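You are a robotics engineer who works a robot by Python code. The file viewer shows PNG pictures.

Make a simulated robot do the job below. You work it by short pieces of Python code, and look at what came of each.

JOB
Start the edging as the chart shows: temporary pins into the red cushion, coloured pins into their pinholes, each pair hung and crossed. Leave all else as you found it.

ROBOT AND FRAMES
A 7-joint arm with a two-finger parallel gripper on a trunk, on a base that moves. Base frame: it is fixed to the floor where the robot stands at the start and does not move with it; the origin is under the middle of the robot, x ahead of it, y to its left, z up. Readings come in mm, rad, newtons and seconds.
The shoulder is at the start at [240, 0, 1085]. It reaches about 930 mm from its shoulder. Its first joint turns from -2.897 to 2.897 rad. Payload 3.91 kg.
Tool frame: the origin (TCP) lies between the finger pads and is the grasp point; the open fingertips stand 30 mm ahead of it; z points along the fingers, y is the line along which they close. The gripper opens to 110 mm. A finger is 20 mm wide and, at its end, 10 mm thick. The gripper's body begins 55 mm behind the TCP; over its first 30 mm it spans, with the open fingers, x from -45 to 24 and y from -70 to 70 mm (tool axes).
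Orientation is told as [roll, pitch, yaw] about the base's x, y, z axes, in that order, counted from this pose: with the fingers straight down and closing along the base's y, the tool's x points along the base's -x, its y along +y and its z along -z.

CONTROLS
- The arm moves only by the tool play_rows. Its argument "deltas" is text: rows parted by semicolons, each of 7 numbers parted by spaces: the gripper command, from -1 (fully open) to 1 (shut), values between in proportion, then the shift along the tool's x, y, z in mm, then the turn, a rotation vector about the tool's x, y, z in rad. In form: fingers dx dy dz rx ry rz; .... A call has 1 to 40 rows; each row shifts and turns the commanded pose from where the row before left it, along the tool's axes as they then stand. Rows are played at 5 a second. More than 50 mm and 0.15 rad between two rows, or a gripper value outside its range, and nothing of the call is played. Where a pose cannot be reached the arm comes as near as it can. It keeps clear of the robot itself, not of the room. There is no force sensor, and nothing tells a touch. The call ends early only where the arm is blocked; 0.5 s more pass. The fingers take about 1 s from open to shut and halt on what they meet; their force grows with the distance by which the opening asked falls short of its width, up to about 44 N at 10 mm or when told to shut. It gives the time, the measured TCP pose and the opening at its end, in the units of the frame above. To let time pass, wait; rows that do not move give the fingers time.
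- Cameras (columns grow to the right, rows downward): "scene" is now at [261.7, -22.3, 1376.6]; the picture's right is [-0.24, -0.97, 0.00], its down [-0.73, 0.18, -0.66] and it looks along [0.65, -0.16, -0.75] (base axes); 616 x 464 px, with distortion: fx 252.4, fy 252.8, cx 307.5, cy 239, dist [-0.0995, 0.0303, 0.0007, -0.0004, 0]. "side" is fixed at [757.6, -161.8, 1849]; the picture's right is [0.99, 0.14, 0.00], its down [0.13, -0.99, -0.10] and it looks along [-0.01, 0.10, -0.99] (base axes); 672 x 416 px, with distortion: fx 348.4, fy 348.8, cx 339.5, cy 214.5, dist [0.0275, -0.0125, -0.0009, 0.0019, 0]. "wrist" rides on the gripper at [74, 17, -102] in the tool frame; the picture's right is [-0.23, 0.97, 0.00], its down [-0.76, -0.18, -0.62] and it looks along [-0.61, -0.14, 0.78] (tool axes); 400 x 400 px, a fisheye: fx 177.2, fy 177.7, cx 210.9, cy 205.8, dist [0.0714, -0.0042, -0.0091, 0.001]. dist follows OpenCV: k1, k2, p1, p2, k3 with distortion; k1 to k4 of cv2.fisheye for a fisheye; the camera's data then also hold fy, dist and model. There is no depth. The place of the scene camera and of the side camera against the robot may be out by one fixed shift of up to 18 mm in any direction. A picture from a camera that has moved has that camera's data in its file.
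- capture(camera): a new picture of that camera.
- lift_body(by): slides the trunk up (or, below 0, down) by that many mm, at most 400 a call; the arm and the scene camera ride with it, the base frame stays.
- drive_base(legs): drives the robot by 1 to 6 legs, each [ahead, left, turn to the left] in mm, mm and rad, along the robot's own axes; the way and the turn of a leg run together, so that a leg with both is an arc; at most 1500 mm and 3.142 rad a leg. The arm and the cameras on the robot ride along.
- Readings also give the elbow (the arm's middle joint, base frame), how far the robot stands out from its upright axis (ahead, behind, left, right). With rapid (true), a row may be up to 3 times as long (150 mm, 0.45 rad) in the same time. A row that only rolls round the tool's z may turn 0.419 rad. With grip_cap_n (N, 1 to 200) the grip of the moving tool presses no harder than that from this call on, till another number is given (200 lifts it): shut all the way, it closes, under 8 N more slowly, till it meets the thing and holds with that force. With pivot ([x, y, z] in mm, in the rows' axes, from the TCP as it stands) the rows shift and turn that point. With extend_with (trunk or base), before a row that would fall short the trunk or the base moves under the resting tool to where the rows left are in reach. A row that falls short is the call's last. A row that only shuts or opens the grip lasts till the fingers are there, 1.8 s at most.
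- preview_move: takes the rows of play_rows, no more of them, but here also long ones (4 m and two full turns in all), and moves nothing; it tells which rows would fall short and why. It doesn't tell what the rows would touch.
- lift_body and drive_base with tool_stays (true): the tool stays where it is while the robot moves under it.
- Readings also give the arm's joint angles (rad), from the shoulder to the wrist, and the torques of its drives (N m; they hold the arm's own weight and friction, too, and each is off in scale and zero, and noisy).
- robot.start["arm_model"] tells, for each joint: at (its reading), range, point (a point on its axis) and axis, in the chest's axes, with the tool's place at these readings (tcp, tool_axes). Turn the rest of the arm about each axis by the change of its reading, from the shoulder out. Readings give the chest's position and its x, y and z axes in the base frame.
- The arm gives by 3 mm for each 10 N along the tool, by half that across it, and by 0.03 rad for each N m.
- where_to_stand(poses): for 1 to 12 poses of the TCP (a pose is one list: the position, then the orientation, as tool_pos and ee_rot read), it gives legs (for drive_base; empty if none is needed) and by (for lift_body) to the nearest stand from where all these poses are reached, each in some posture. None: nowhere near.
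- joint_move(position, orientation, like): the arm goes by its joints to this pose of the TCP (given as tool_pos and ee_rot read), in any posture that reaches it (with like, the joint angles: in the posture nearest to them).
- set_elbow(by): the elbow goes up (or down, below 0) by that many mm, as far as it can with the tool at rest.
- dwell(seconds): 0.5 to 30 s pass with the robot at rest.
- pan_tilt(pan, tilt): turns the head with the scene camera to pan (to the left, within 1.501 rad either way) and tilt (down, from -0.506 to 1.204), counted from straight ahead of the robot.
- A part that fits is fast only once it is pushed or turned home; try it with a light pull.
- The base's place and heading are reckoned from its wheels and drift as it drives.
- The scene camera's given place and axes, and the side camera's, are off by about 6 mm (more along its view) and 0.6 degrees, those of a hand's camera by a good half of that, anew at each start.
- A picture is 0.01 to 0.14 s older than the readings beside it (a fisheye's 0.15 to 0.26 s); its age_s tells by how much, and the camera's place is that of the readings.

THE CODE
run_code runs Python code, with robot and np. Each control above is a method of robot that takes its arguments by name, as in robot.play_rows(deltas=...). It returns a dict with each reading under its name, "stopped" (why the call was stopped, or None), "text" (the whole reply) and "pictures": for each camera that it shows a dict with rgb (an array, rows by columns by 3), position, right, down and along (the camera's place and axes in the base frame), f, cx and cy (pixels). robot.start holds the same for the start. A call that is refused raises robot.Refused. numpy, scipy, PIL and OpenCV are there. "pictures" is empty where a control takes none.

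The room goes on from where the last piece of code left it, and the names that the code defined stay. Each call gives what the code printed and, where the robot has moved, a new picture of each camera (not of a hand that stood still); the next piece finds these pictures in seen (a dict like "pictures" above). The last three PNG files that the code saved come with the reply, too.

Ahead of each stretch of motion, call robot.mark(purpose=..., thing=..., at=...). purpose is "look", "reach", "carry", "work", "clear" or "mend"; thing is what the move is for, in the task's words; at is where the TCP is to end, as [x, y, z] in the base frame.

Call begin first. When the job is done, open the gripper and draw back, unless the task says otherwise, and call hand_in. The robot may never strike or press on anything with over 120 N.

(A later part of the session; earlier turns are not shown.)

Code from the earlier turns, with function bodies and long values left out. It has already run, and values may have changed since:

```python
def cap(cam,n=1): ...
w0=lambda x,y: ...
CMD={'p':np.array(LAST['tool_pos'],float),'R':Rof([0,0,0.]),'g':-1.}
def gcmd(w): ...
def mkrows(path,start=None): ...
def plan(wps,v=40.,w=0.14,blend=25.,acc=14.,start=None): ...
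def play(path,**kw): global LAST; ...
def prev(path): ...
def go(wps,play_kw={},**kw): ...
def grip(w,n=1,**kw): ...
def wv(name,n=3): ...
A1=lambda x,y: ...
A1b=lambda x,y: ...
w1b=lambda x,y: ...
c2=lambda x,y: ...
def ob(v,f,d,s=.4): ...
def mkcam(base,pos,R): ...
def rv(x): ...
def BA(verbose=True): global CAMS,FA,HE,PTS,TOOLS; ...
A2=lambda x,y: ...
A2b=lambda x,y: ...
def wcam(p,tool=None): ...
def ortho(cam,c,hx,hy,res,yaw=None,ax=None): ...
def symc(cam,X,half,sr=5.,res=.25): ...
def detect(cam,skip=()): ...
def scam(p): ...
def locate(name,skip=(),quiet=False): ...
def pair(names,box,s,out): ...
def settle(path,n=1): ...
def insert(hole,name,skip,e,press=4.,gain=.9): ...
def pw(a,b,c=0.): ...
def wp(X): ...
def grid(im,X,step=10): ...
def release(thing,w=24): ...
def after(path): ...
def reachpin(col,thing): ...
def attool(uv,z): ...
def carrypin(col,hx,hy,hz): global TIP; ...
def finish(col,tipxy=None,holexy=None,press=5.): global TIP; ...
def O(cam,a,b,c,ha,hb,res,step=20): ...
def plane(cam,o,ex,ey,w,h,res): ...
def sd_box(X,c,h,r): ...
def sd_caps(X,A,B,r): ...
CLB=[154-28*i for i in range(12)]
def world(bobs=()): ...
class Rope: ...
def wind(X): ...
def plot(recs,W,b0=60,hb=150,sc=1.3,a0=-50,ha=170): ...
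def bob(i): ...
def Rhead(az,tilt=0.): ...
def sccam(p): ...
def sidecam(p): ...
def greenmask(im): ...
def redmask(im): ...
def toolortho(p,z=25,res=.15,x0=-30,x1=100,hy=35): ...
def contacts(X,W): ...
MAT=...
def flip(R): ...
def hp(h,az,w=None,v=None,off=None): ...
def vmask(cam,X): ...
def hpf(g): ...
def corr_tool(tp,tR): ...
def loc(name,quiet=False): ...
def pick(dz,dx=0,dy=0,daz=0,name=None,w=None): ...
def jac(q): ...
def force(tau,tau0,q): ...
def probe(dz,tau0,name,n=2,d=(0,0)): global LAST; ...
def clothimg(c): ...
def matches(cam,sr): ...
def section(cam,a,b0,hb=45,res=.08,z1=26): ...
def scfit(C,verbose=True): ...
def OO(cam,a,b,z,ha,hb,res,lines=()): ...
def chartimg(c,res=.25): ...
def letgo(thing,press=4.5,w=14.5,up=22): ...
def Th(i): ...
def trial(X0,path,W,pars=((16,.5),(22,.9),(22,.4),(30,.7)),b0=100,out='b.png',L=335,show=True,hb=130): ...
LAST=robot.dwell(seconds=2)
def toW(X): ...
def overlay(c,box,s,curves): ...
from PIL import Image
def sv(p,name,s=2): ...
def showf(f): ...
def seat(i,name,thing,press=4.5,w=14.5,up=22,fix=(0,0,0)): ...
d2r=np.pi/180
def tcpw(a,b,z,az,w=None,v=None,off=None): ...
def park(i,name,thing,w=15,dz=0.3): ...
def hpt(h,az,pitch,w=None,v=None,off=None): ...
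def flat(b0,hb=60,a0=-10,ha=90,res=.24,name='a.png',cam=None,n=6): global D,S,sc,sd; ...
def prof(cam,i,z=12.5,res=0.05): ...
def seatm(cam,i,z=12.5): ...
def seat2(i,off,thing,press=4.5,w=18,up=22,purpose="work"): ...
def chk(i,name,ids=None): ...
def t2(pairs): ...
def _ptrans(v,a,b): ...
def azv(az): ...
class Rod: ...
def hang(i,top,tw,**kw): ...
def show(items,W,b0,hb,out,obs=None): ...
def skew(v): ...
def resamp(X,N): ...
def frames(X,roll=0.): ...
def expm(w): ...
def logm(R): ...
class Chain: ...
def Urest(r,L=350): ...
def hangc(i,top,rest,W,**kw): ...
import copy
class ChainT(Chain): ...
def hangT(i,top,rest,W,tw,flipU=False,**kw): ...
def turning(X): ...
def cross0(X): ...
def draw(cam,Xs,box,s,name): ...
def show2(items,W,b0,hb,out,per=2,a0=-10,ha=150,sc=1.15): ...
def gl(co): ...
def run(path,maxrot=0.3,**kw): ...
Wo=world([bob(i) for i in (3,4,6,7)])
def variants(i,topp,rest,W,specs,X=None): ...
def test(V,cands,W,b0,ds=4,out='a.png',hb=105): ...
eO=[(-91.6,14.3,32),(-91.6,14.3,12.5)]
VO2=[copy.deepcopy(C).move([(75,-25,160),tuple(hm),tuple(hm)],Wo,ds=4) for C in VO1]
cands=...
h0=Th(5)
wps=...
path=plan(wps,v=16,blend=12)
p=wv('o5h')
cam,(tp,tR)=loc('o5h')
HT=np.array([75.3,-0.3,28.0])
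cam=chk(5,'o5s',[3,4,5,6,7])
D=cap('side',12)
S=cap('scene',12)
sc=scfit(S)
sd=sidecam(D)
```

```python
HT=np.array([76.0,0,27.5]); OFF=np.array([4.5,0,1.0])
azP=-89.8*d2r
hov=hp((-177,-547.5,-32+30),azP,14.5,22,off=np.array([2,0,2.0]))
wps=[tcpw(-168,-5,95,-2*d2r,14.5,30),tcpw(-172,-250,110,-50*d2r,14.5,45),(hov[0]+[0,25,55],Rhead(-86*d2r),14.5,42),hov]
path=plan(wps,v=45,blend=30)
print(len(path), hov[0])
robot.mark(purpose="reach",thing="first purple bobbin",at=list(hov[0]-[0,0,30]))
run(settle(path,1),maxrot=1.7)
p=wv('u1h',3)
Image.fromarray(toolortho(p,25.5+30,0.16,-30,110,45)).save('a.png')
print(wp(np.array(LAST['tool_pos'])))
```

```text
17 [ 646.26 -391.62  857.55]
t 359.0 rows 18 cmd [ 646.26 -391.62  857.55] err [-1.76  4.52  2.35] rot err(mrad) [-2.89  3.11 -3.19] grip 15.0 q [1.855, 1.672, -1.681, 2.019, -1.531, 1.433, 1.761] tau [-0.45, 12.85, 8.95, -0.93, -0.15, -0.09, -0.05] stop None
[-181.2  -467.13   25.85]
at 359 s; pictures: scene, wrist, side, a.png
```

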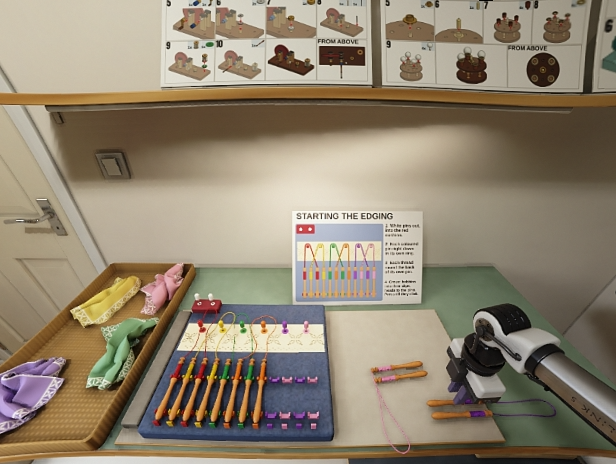

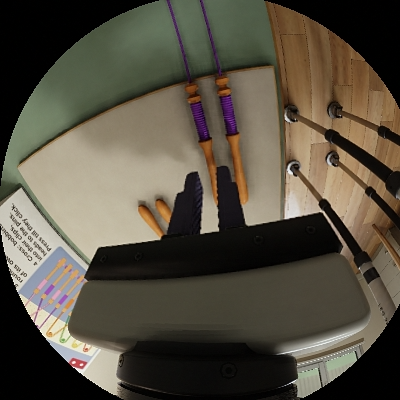

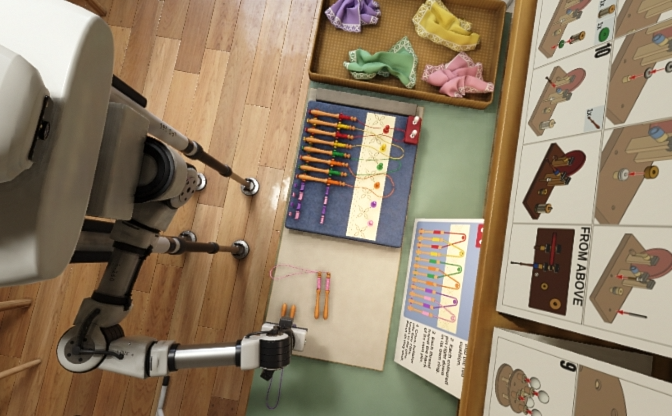

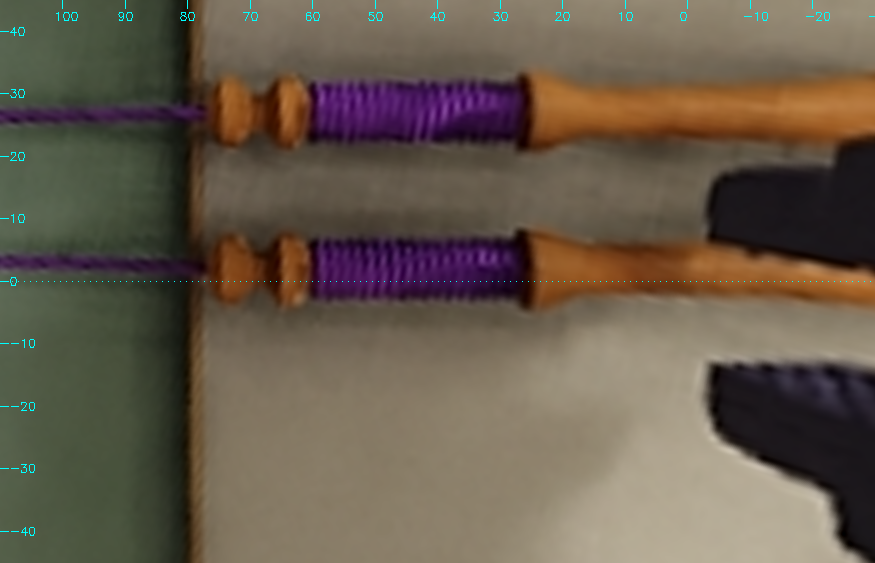

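```python
pick(30.2,dx=0.8,dy=1.7,daz=0,name='u1g')
print(wp(np.array(LAST['tool_pos'])))
cU1=CMD['p'].copy()
LP=335
UU=Urest(15.5,LP); XU=np.c_[-203+UU[:,1]*26/31,-548-UU[:,0],-37+0*UU[:,0]]; XU[0,2]=-32; XU[-1,2]=-32
Wu=world([MAT['P1'],MAT['P2'],((-203,-548,-32),(-203,-412,-32))])
def flipC(C):
    D_=copy.deepcopy(C); F=np.diag([-1.,-1,1]); D_.R=(C.R@F)[::-1].copy(); D_.Q=(F@C.Q.transpose(0,2,1)@F)[::-1].copy()
    D_.x0=C.X[-1].copy(); D_.h=C.X[0].copy(); D_.X=D_.pos(D_.R); D_.lam=C.lam[::-1].copy(); D_.nrm=C.nrm[::-1].copy()
    return D_
pU1=[(-172,-548,20),(-110,-520,110),(-40,-440,100),(-12,-378,20),(-10,-370,-32)]
pU2=[(-200,-545,20),(-130,-470,150),(-55,-370,215),(-70,-250,170),(-84,-150,75),(-91.6,-125.7,32),(-91.6,-125.7,12.5)]
Wu2=world([MAT['P1'],MAT['P2'],((-10,-370,-32),(-10,-235,-32))]+[bob(7)])
items=[]
for ell,mu in ((30,0.8),(34,0.5)):
    C=Chain(XU,UU,ell=ell,mu=mu,L=LP); rec=[C.X.copy()]; C.move(pU1,Wu,rec=rec,ds=5); items.append((f'{ell} {mu}',rec))
    C=flipC(C); rec=[C.X.copy()]; C.move(pU2,Wu2,rec=rec,ds=5); items.append((f'{ell} {mu}',rec))
show2(items,Wu2,-400,310,'b.png',a0=-100,ha=160,sc=1.1)
```

```text
t 361.3 rows 6 cmd [ 644.53 -392.36  827.35] err [-1.73  2.76  2.75] rot err(mrad) [-2.85  4.11 -1.19] grip 7.8 q [1.852, 1.635, -1.74, 2.005, -1.587, 1.395, 1.756] tau [0.04, 13.62, 9.3, -0.35, -0.07, -0.01, -0.02] stop None
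[-182.8  -469.69   -3.95]
at 361 s; pictures: scene, wrist, side, a.png, b.png
```

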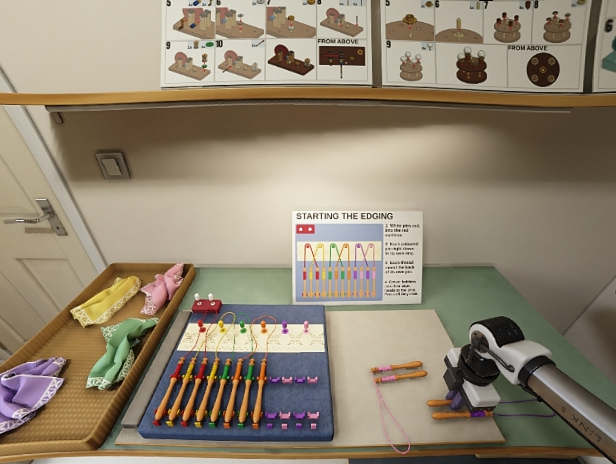

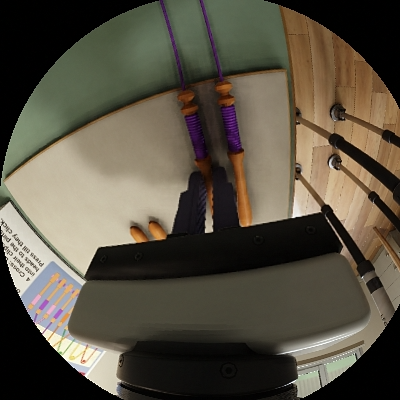

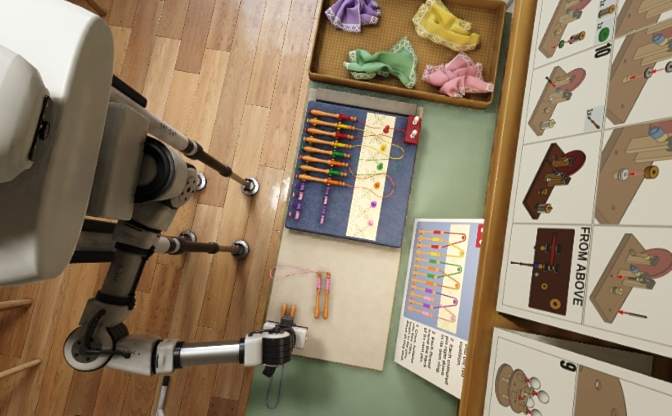

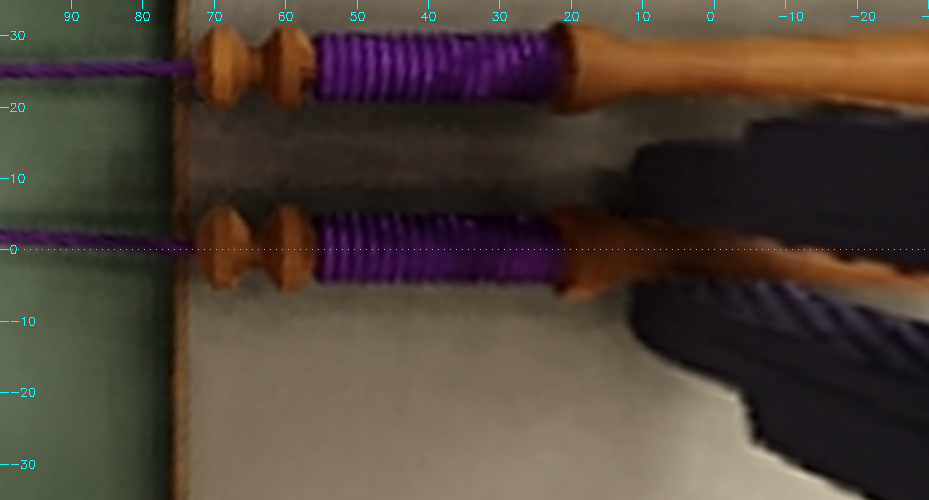

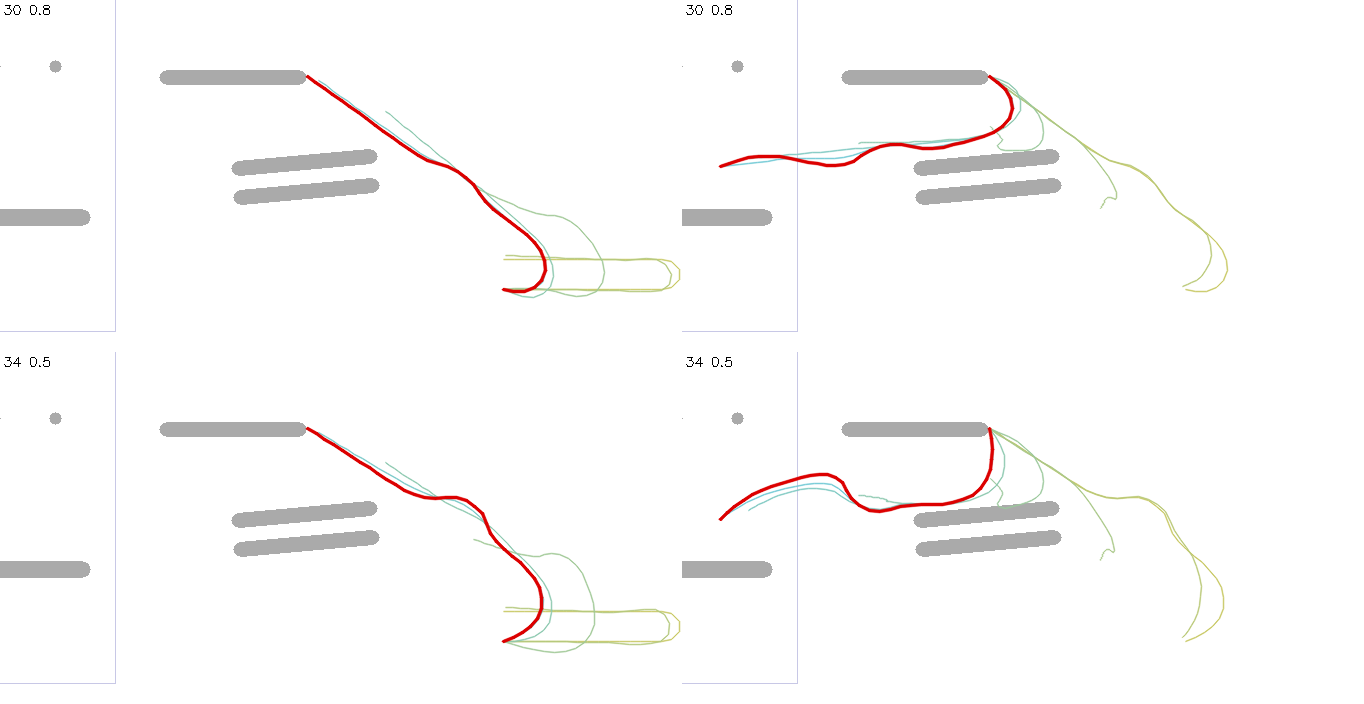

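```python
HT=np.array([72.5,0.2,28.0]); OFF=np.array([2.0,1.5,2.0])
fin=hp((-10,-371,-32),azP,None,8); fin=(np.array([fin[0][0],fin[0][1],828.0]),)+fin[1:]
wps=[(cU1+[0,0,40],CMD['R'],None,20),hp((-115,-520,100),azP,None,35),hp((-40,-435,90),azP,None,32),(fin[0]+[-2,-4,40],fin[1],None,26),(fin[0]+[0,0,14],fin[1],None,14),fin]
path=plan(wps,v=32,blend=18)
robot.mark(purpose="carry",thing="first purple bobbin to a resting place within its thread's reach",at=list(fin[0]))
run(path+[(fin[0],fin[1],gcmd(17))])
mU1=fin[0].copy(); RP=fin[1].copy()
p=cap('wrist',1); Image.fromarray(toolortho(p,24.5,0.16,-30,110,45)).save('b.png')
cU2=cU1+RP@[-3.0,25.2,0]
wps=[(mU1+[0,0,24],RP,17,16),(mU1+[-25,-22,62],RP,17,35),(cU2+[22,22,66],RP,17,45),(cU2+[0,0,28],RP,17,20)]
path=plan(wps,v=45,blend=15)
robot.mark(purpose="reach",thing="second purple bobbin",at=list(cU2))
run(settle(path,1))
p=wv('u2h',3)
Image.fromarray(toolortho(p,25.5+28,0.16,-30,110,45)).save('a.png')
print(wp(np.array(LAST['tool_pos'])))
```

```text
t 365.6 rows 19 cmd [ 820.1  -226.79  828.  ] err [-2.7   0.59  1.9 ] rot err(mrad) [-2.85  4.11 -1.19] grip 17.2 q [1.251, 1.632, -1.754, 1.82, -1.557, 1.386, 2.168] tau [0.23, 14.63, 9.65, -0.49, -0.04, 0.01, -0.02] stop None
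t 368.3 rows 13 cmd [ 619.45 -388.47  855.35] err [-4.15  2.87  1.25] rot err(mrad) [-3.96  1.14 -0.19] grip 17.2 q [1.934, 1.691, -1.707, 2.084, -1.534, 1.395, 1.744] tau [0.06, 12.87, 9.13, -0.67, -0.13, -0.08, -0.01] stop None
[-210.43 -466.77   22.55]
at 368 s; pictures: scene, wrist, side, b.png, a.png
```

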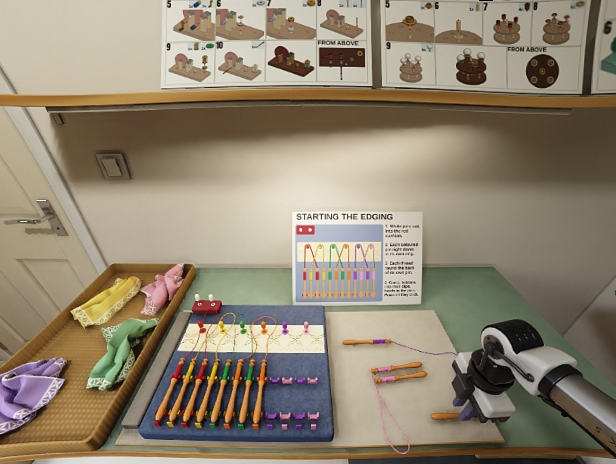

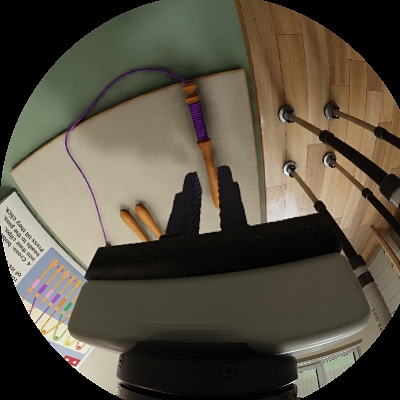

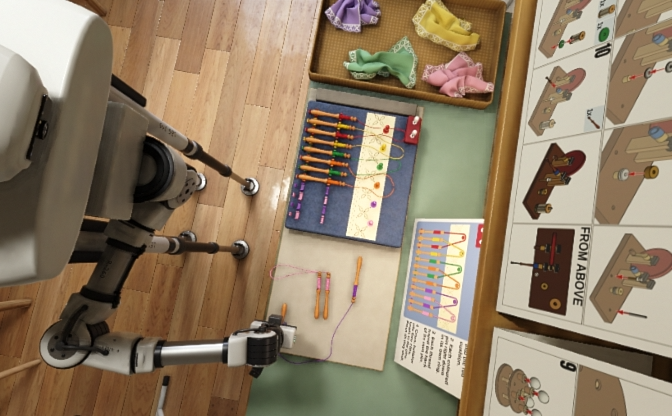

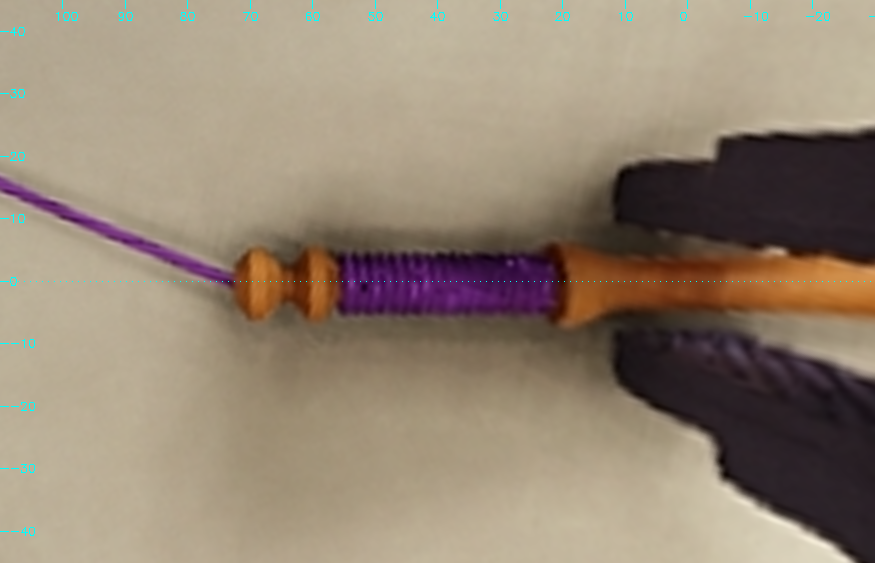

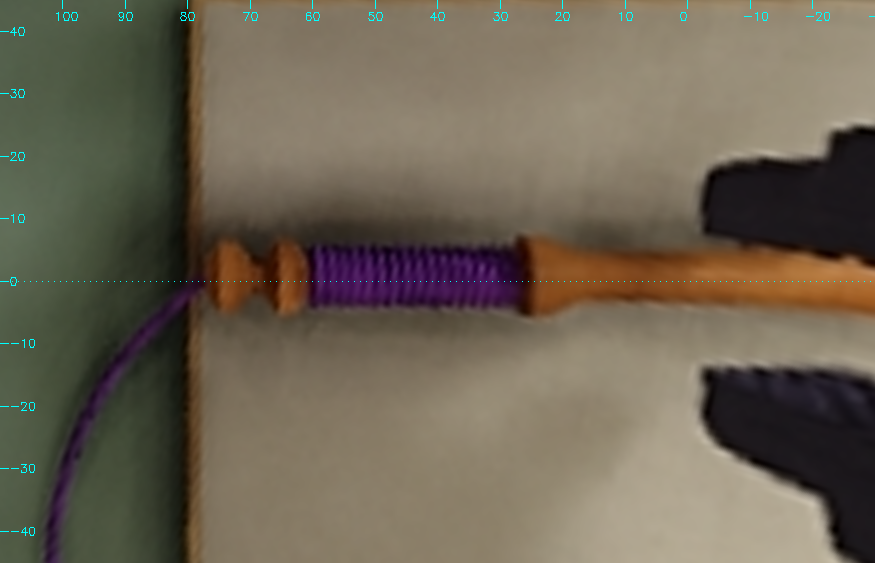

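```python
pick(27.7,dx=0.3,dy=0.6,daz=0,name='u2g')
HT=np.array([76.0,0,28.5]); OFF=np.array([3.0,0.5,1.5])
h=Th(10); c=CMD['p']
wps=[(c+[0,0,40],CMD['R'],None,20),hp((-130,-475,150),-72*d2r,None,35),hp((-58,-372,212),-45*d2r,None,30),hp((-68,-250,170),-18*d2r,None,30),hp((-84,-150,75),0,None,26),hp((h[0],h[1],h[2]+20),0,None,14,off=np.array([4.6,-0.3,3.0]))]
path=plan(wps,v=32,blend=22)
print(len(path))
robot.mark(purpose="carry",thing="purple bobbin to its right-hand clip",at=list(wps[-1][0]-[0,0,20]))
run(settle(path,1),maxrot=1.7)
p=wv('u10h'); cam,(tp,tR)=loc('u10h')
print(wp(tp+tR@HT),h)
Image.fromarray(toolortho(p,24.5)).save('b.png')
D=cap('side',6); S=cap('scene',6); sc=scfit(S); sd=sidecam(D)
Image.fromarray(np.hstack([np.asarray(O(c_,-60,-280,-30,100,160,.45)) for c_ in (sc,sd)])).save('c.png')
```

```text
t 370.3 rows 5 cmd [ 618.84 -388.74  827.65] err [-4.24  1.74  1.55] rot err(mrad) [-4.03 -0.85 -0.19] grip 7.6 q [1.925, 1.66, -1.765, 2.075, -1.588, 1.36, 1.751] tau [0.05, 13.13, 8.9, -0.23, -0.06, -0.01, 0.0] stop None
24
t 375.6 rows 25 cmd [666.83 -46.16 892.05] err [ 0.07  1.76 -0.35] rot err(mrad) [-0.92  2.04 -1.49] grip 7.6 q [1.203, 1.735, -1.59, 2.449, -1.478, 1.436, 1.276] tau [-0.34, 9.89, 7.11, -1.36, -0.17, -0.1, -0.06] stop None
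u10h n 14 corr [-1.32  0.02  0.63  0.44  0.43 -1.44] rms 0.07 tcp(pillow) [-167.03 -125.57   58.27] rot-cmd [-0.48  2.47 -2.93] act-cmd [ 5.17 -0.19  0.27]
[ -91.1  -125.81   29.59] [ -91.6 -125.7   12.5]
at 376 s; pictures: scene, wrist, side, a.png, b.png, c.png
```

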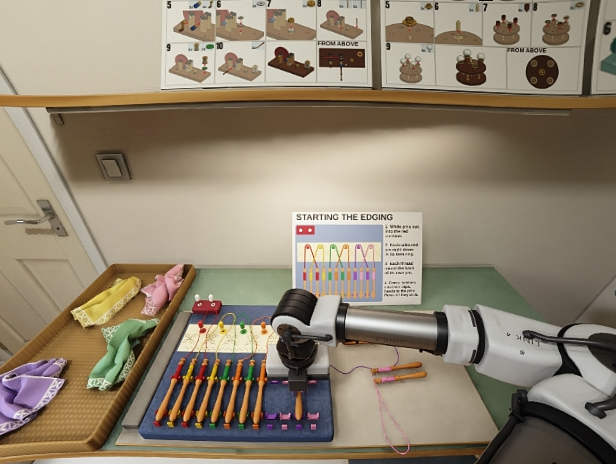

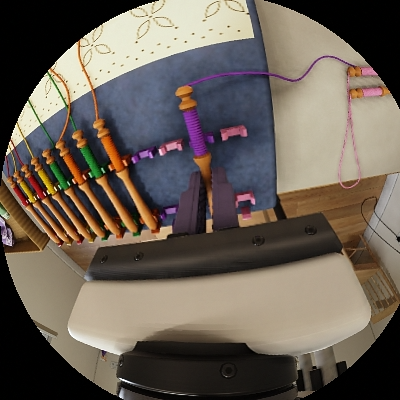

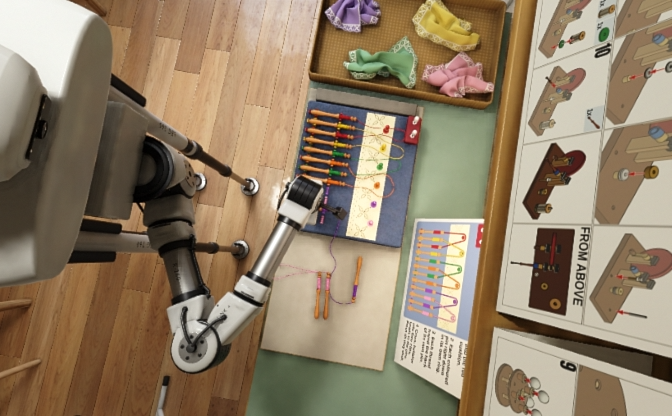

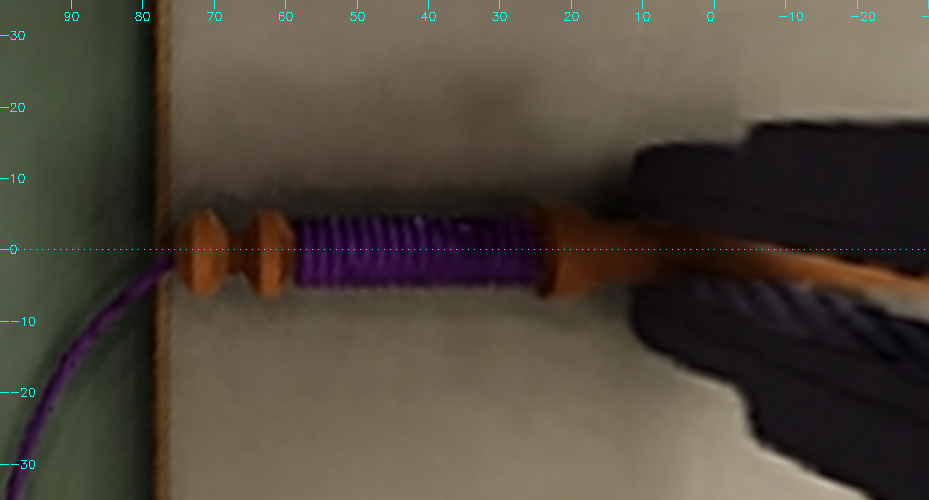

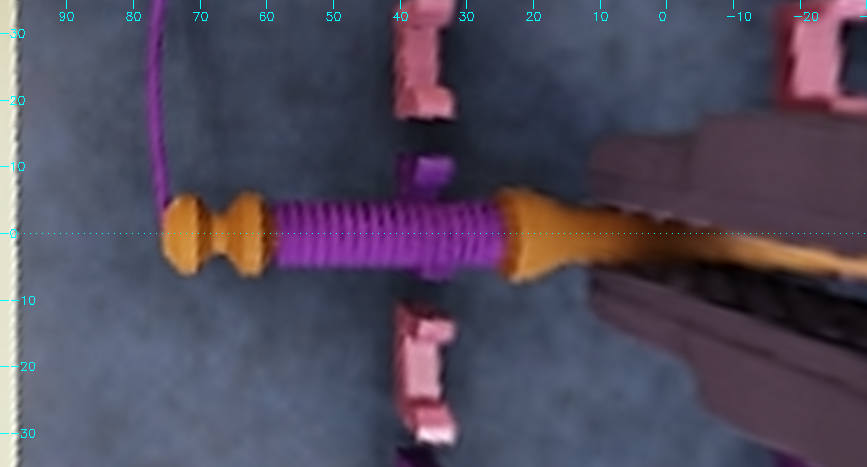

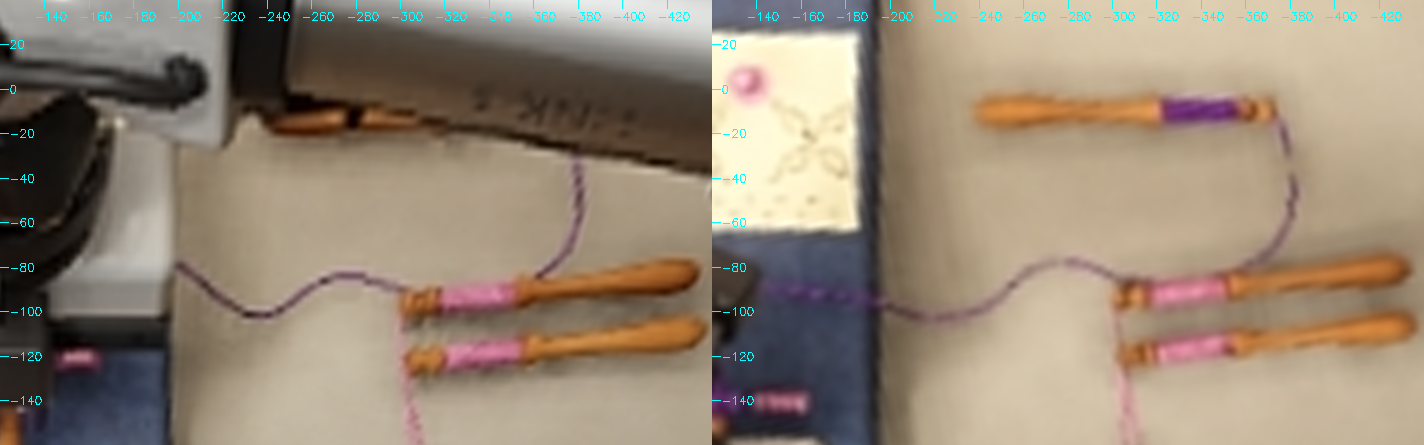

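```python
HT=np.array([75.6,-0.3,28.5])
seat2(10,np.array([4.9,-0.3,0.8]),'purple bobbin')
cam=chk(10,'u10s',[7,10])
```

```text
shift [  0.09  -0.32 -17.8 ]
t 376.8 rows 5 cmd [666.92 -46.48 869.75] err [-2.42  1.88  4.95] rot err(mrad) [-0.96  1.04 -1.49] grip 7.6 q [1.194, 1.714, -1.648, 2.449, -1.534, 1.414, 1.285] tau [-0.84, 8.35, 3.5, -0.3, -0.05, -0.44, -0.07] stop None
t 378.2 rows 5 cmd [666.92 -46.48 896.25] err [-3.92  1.58  1.55] rot err(mrad) [-0.96  1.04 -1.49] grip 17.7 q [1.208, 1.74, -1.562, 2.456, -1.454, 1.447, 1.279] tau [-0.07, 10.3, 7.11, -1.33, -0.06, 0.01, 0.0] stop None
u10s n 14 corr [ 0.16  1.2  -2.33  1.38  0.97  0.19] rms 0.08 tcp(pillow) [-169.48 -124.99   61.41] rot-cmd [ 0.42  2.01 -1.3 ] act-cmd [ 2.66  0.8  -0.79]
7 {'groove': -100.06, 'head_b': 0.02, 'body_b': 0.09}
10 {'groove': -99.93, 'head_b': 0.26, 'body_b': 0.29}
at 378 s; pictures: scene, wrist, side, a.png
```

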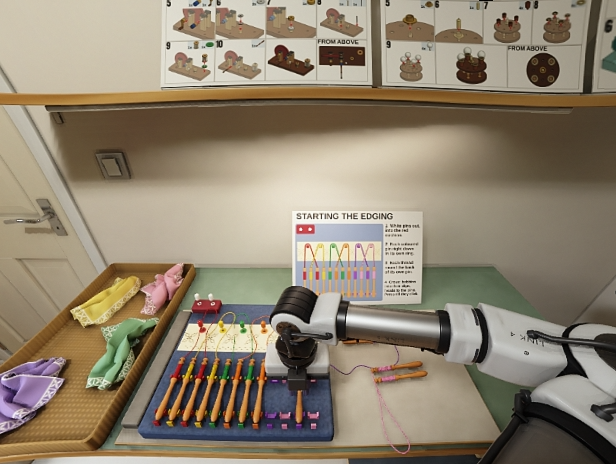

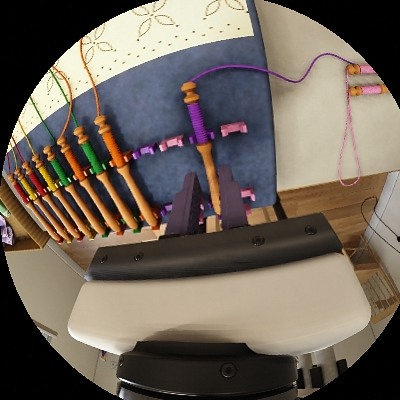

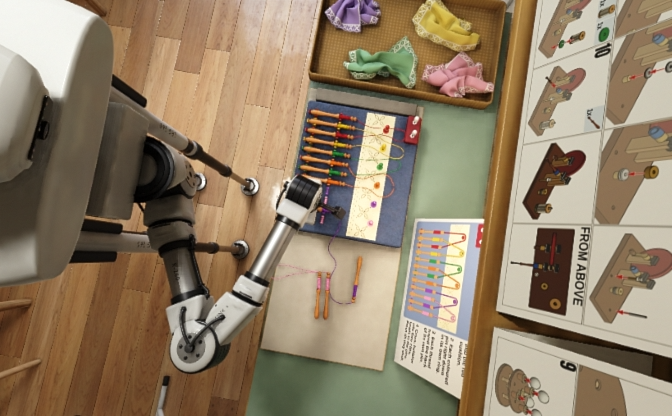

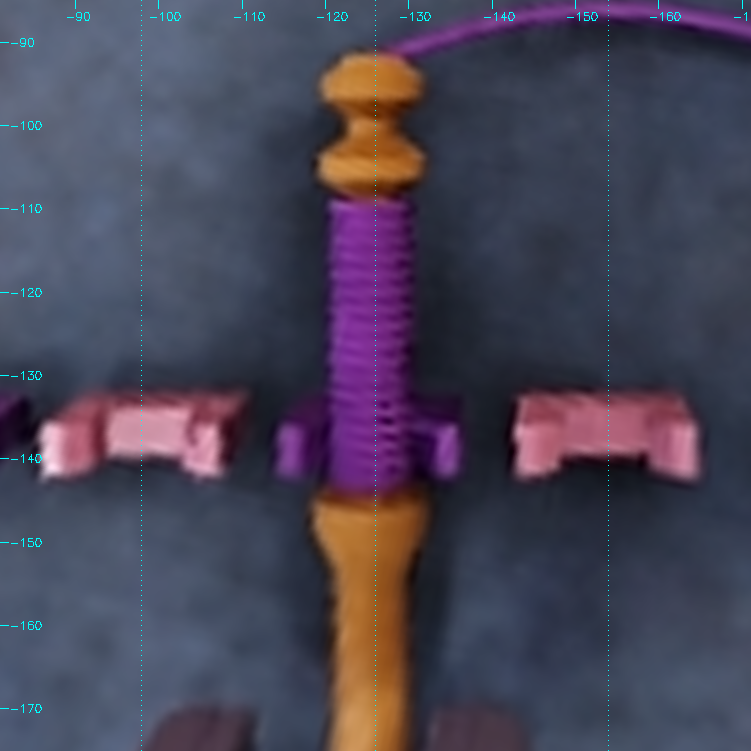

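```python
cU=mU1+RP@[-3.3,0,0]
wps=[tcpw(-160,-140,92,-4*d2r,18,28),(cU+[-22,22,85],Rhead(-78*d2r),18,40),(cU+[0,0,28],RP,18,20)]
path=plan(wps,v=40,blend=25)
print(len(path))
robot.mark(purpose="reach",thing="resting purple bobbin",at=list(cU))
run(settle(path,1),maxrot=1.7)
p=wv('u1h2',3)
Image.fromarray(toolortho(p,25.5+28,0.16,-30,110,45)).save('a.png')
print(wp(np.array(LAST['tool_pos'])))
# model of the lift and of the sweep
Wp=world([bob(i) for i in (6,7,10)]+[MAT['P1'],MAT['P2']])
topU=(-55,-122,292)
specsU=((30,0.8,0.0,0),(30,0.5,0.02,0.5),(30,0.9,0.02,-0.5),(34,0.8,0.02,0.5),(27,0.8,0.02,1.0))
def variants(i,topp,rest,W,specs,X=None,L=345):
    out=[]
    for ell,mu,ke,tw in specs:
        b=CLB[i]; X_=X if X is not None else [(-91.6,b+.3,12.5),(-80,b-33,5),(-60,b-33,30),(-55,b-13,100),tuple(topp)]
        C=ChainT(X_,rest,ke=ke,ell=ell,mu=mu,L=L); C.tau=np.zeros(2); C.move([tuple(topp)]*2,W)
        if tw: C.addtw(tw,W)
        C.move([tuple(topp)]*4,W); out.append(C)
    return out
VU=variants(10,topU,UU,Wp,specsU,L=338)
eU=[(-91.6,-69.7,32),(-91.6,-69.7,12.5)]
cands={
'A':[(25,-114,275),(80,-108,225),(82,-104,185),(55,-72,160),(0,-62,138),(-35,-70,92),(-66,-72,50)]+eU,
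'B':[(25,-114,275),(70,-110,225),(62,-104,182),(25,-70,165),(-15,-60,135),(-40,-72,88),(-68,-72,48)]+eU,
}
fin=test(VU,cands,Wp,-84,out='b.png')
```

```text
16
t 381.9 rows 17 cmd [ 820.22 -223.49  856.  ] err [-4.12 -0.31  1.2 ] rot err(mrad) [-1.96  1.08 -3.19] grip 17.7 q [1.253, 1.728, -1.745, 1.838, -1.463, 1.365, 2.168] tau [0.47, 14.15, 9.26, -1.03, -0.16, -0.08, 0.03] stop None
[ -16.11 -297.25   23.15]
A [('000010', 169), ('000010', 173), ('000000', -200), ('000010', 172), ('000010', 172)]
B [('000010', 152), ('000010', 169), ('000010', 171), ('000010', 168), ('000010', 90)]
18
at 382 s; pictures: scene, wrist, side, a.png, b.png
```

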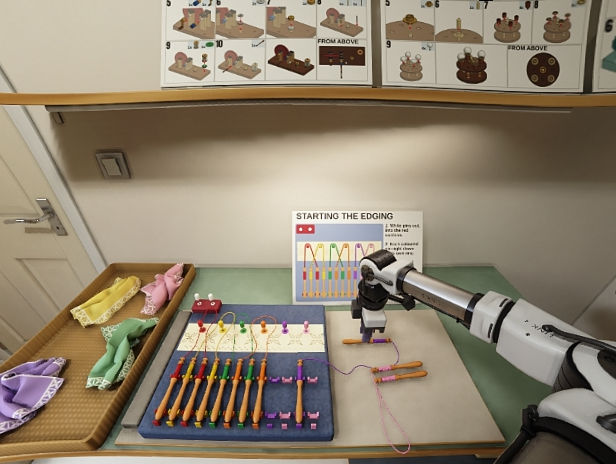

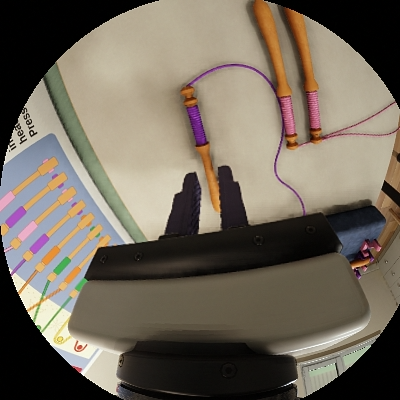

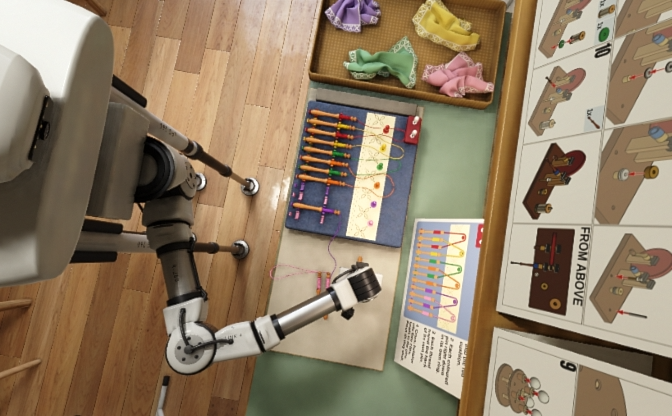

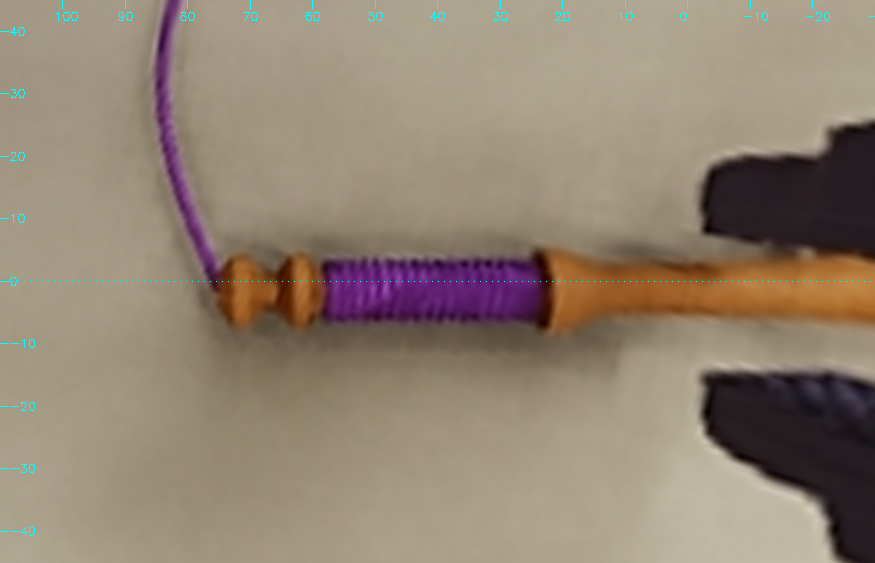

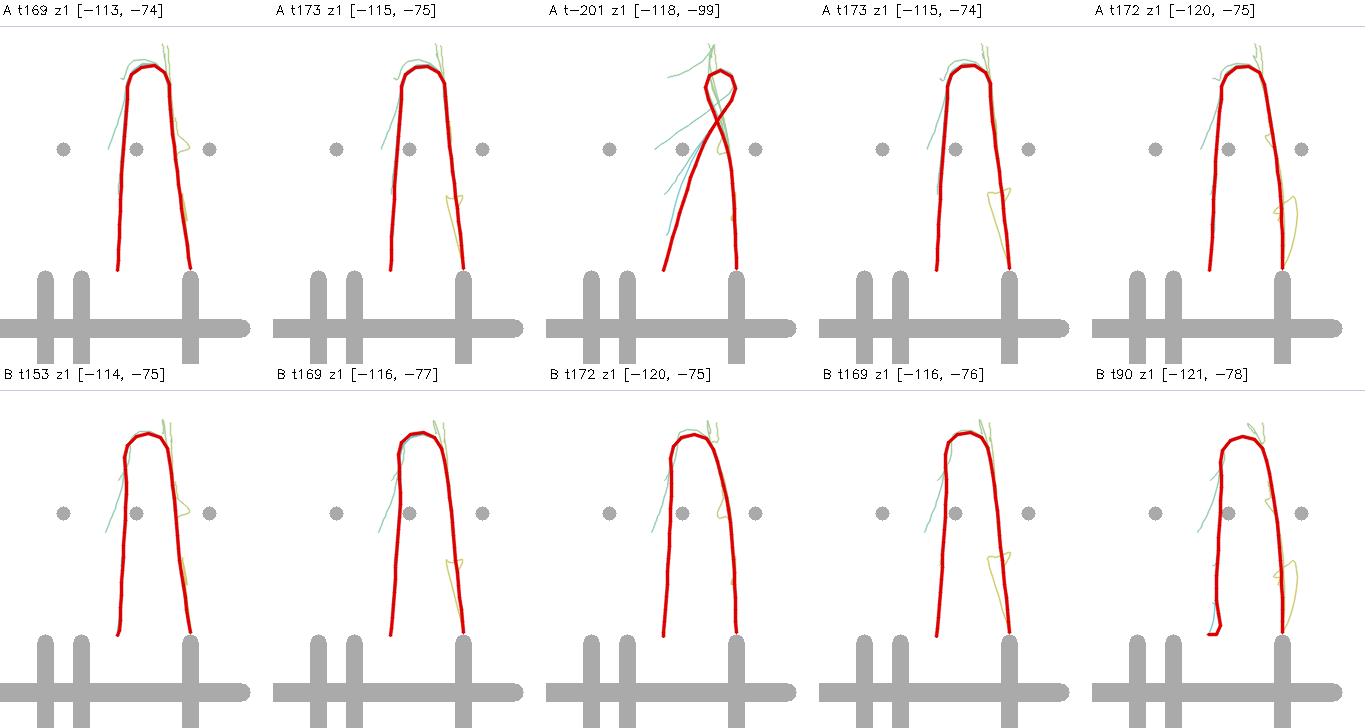

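```python
pick(27.3,dx=-0.6,dy=-1.2,daz=0,name='u1g2')
HT=np.array([76.0,-0.2,28.0]); OFF=np.array([4.3,0,1.0])
c=CMD['p']
wps=[(c+[0,0,40],CMD['R'],None,20),hp((-25,-325,135),-62*d2r,None,32),hp((-52,-210,245),-25*d2r,None,30),hp((-55,-118,292),0,None,20)]
path=plan(wps,v=30,blend=25)
print(len(path))
robot.mark(purpose="carry",thing="purple thread round the back of the purple pin",at=list(wps[-1][0]))
run(settle(path,1),maxrot=1.7)
```

```text
t 383.8 rows 5 cmd [ 821.44 -222.94  828.7 ] err [-5.24  2.64  1.9 ] rot err(mrad) [-1.96  1.08 -3.19] grip 8.0 q [1.241, 1.695, -1.791, 1.831, -1.506, 1.33, 2.175] tau [0.19, 15.19, 9.46, -0.8, -0.02, 0.01, -0.01] stop None
17
t 387.6 rows 18 cmd [ 704.    -40.4  1153.05] err [-3.3   3.2   2.25] rot err(mrad) [-6.91  2.29 -5.48] grip 7.6 q [1.122, 1.986, -1.016, 2.018, -0.941, 1.84, 1.143] tau [0.27, 10.35, 6.95, -4.32, -0.06, -0.1, 0.04] stop None
at 388 s; pictures: scene, wrist, side, a.png
```

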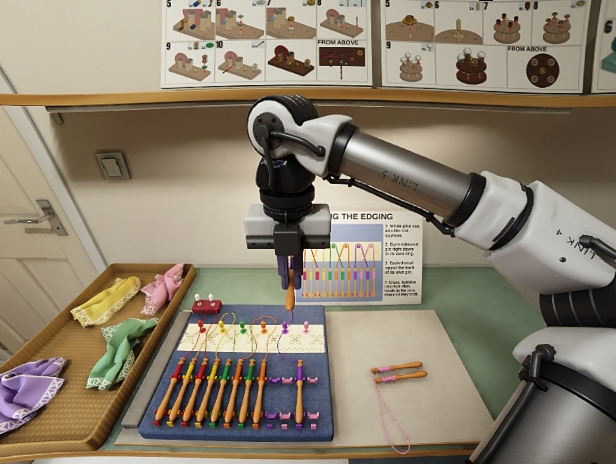

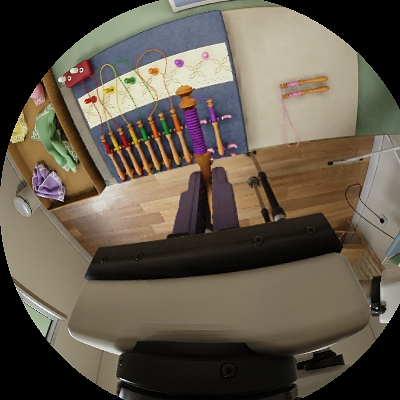

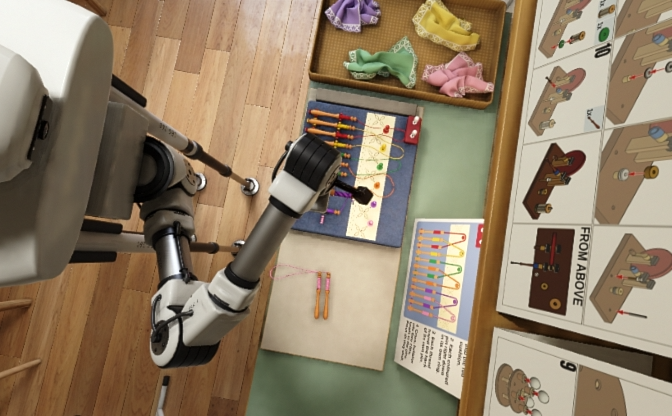

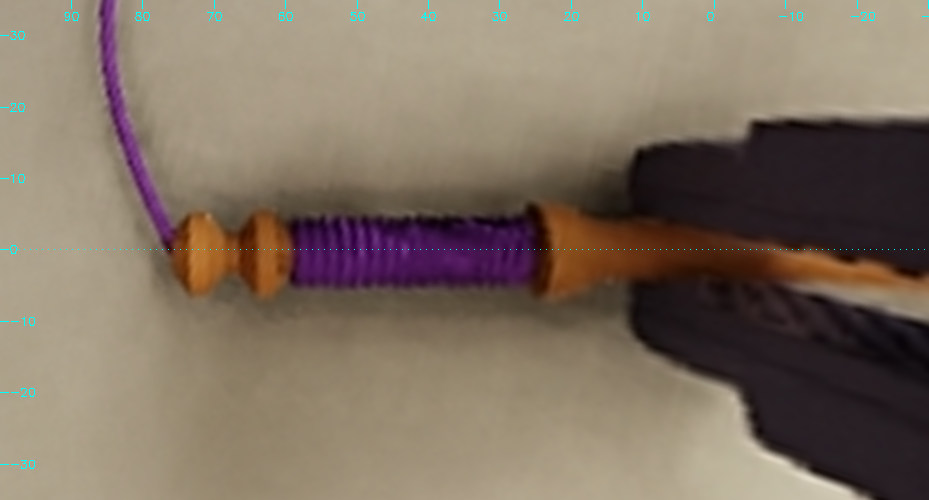

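```python
Wv=wv('u1top',3); S=cap('scene',3); D=cap('side',3)
cam,(tp,tR)=loc('u1top'); sc=scfit(S); sd=sidecam(D)
top=wp(tp+tR@HT); print(top)
VU2=[copy.deepcopy(C).move([tuple(top)]*2,Wp) for C in VU]
draw(cam,[C.X for C in VU2],(165,55,245,125),11,'b.png'); draw(sd,[C.X for C in VU2],(320,165,380,230),13,'c.png')
cands={
'C':[(25,-108,275),(70,-102,225),(62,-96,182),(25,-62,165),(-15,-52,135),(-40,-66,88),(-68,-70,48)]+eU,
'D':[(25,-108,275),(70,-102,225),(62,-96,182),(28,-56,165),(-12,-46,132),(-38,-66,86),(-68,-70,48)]+eU,
}
fin=test(VU2,cands,Wp,-84,out='a.png')
```

```text
u1top n 11 corr [ 1.61 -0.13 -0.49  0.08 -0.81 -2.4 ] rms 0.05 tcp(pillow) [-130.61 -117.1   320.76] rot-cmd [-6.83  1.49 -7.89] act-cmd [4.73 1.08 1.76]
[ -54.64 -117.69  292.67]
C [('000010', 171), ('000010', 203), ('000010', 178), ('000010', 185), ('000010', 78)]
D [('000010', 183), ('000010', 195), ('000010', 199), ('000010', 186), ('000010', 96)]
18
at 390 s; pictures: b.png, c.png, a.png
```

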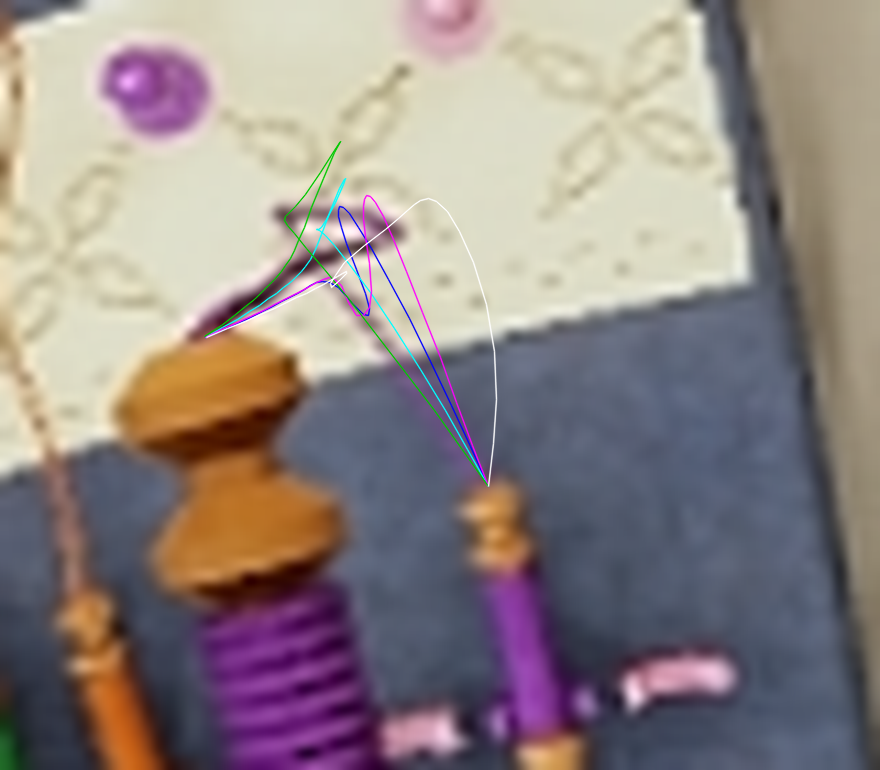

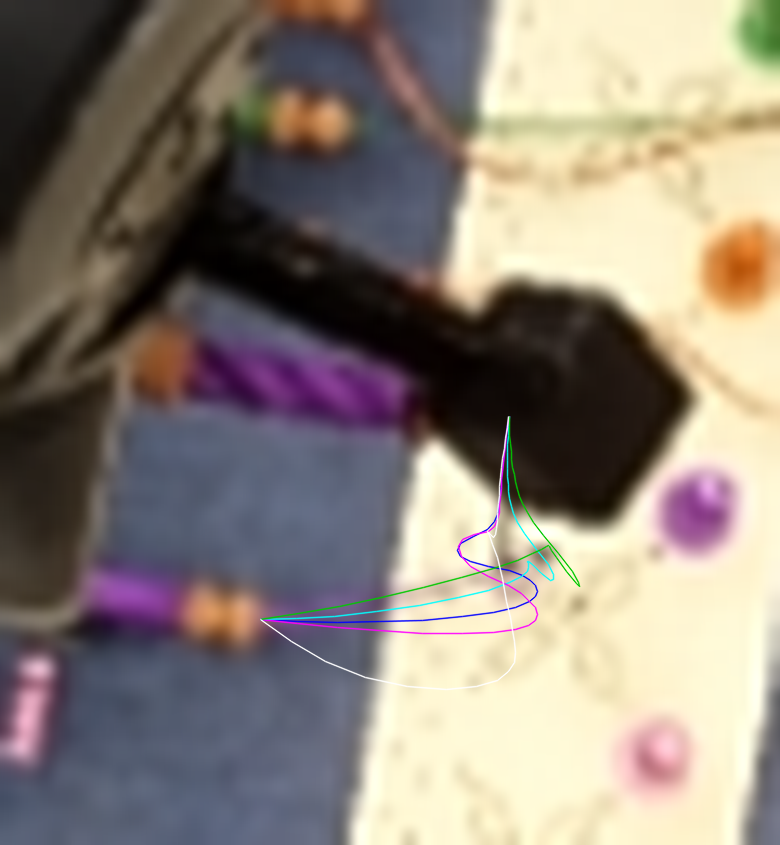

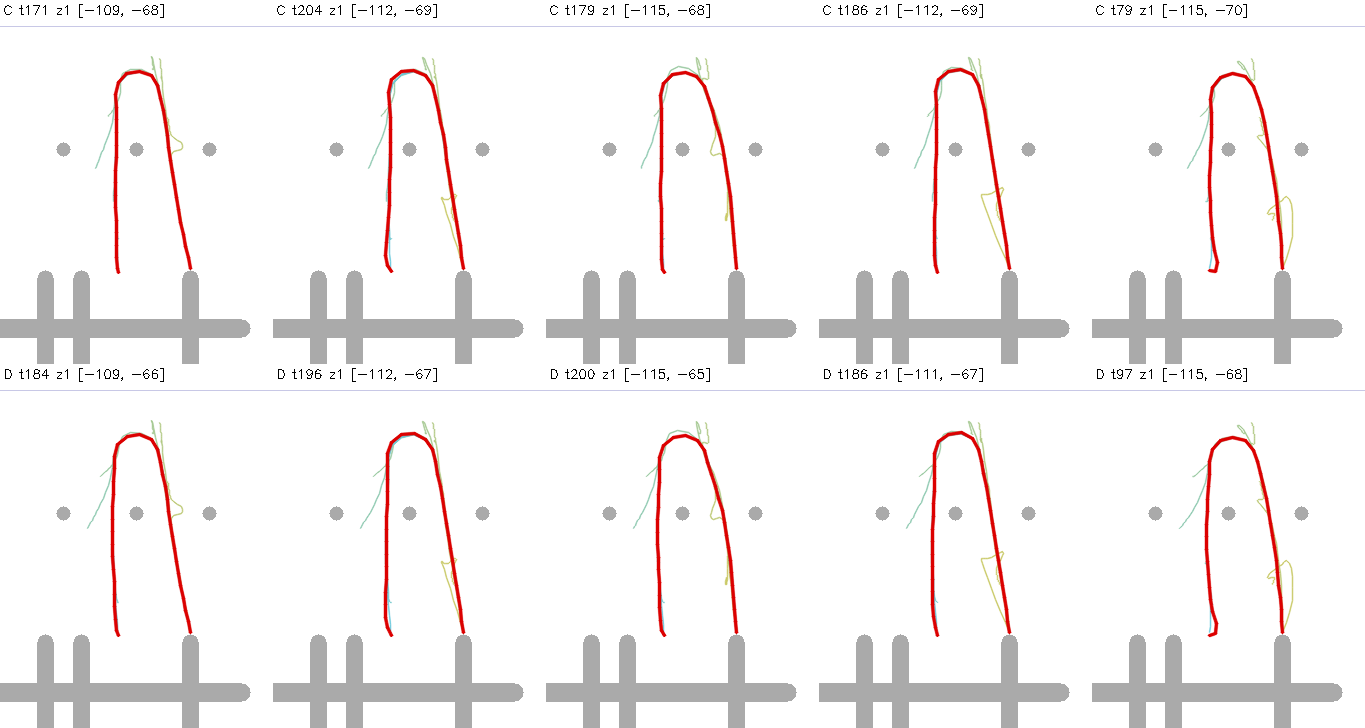

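```python
wps=[hp((25,-110,275),0,None,20),hp((70,-105,225),0,None,16),hp((62,-98,182),0,None,13),hp((25,-62,165),0,None,13),hp((-15,-52,135),0,None,13)]
path=plan(wps,v=20,blend=12)
print(len(path))
robot.mark(purpose="carry",thing="purple thread round the back of the purple pin",at=list(wps[-1][0]))
run(path)
```

```text
21
t 395.0 rows 21 cmd [746.55  23.99 996.05] err [-2.85  1.51  1.05] rot err(mrad) [-6.99  0.3  -6.49] grip 7.6 q [0.908, 1.838, -1.388, 2.121, -1.251, 1.587, 1.285] tau [0.42, 12.2, 8.92, -2.72, 0.02, 0.0, -0.03] stop None
at 395 s; pictures: scene, wrist, side
```

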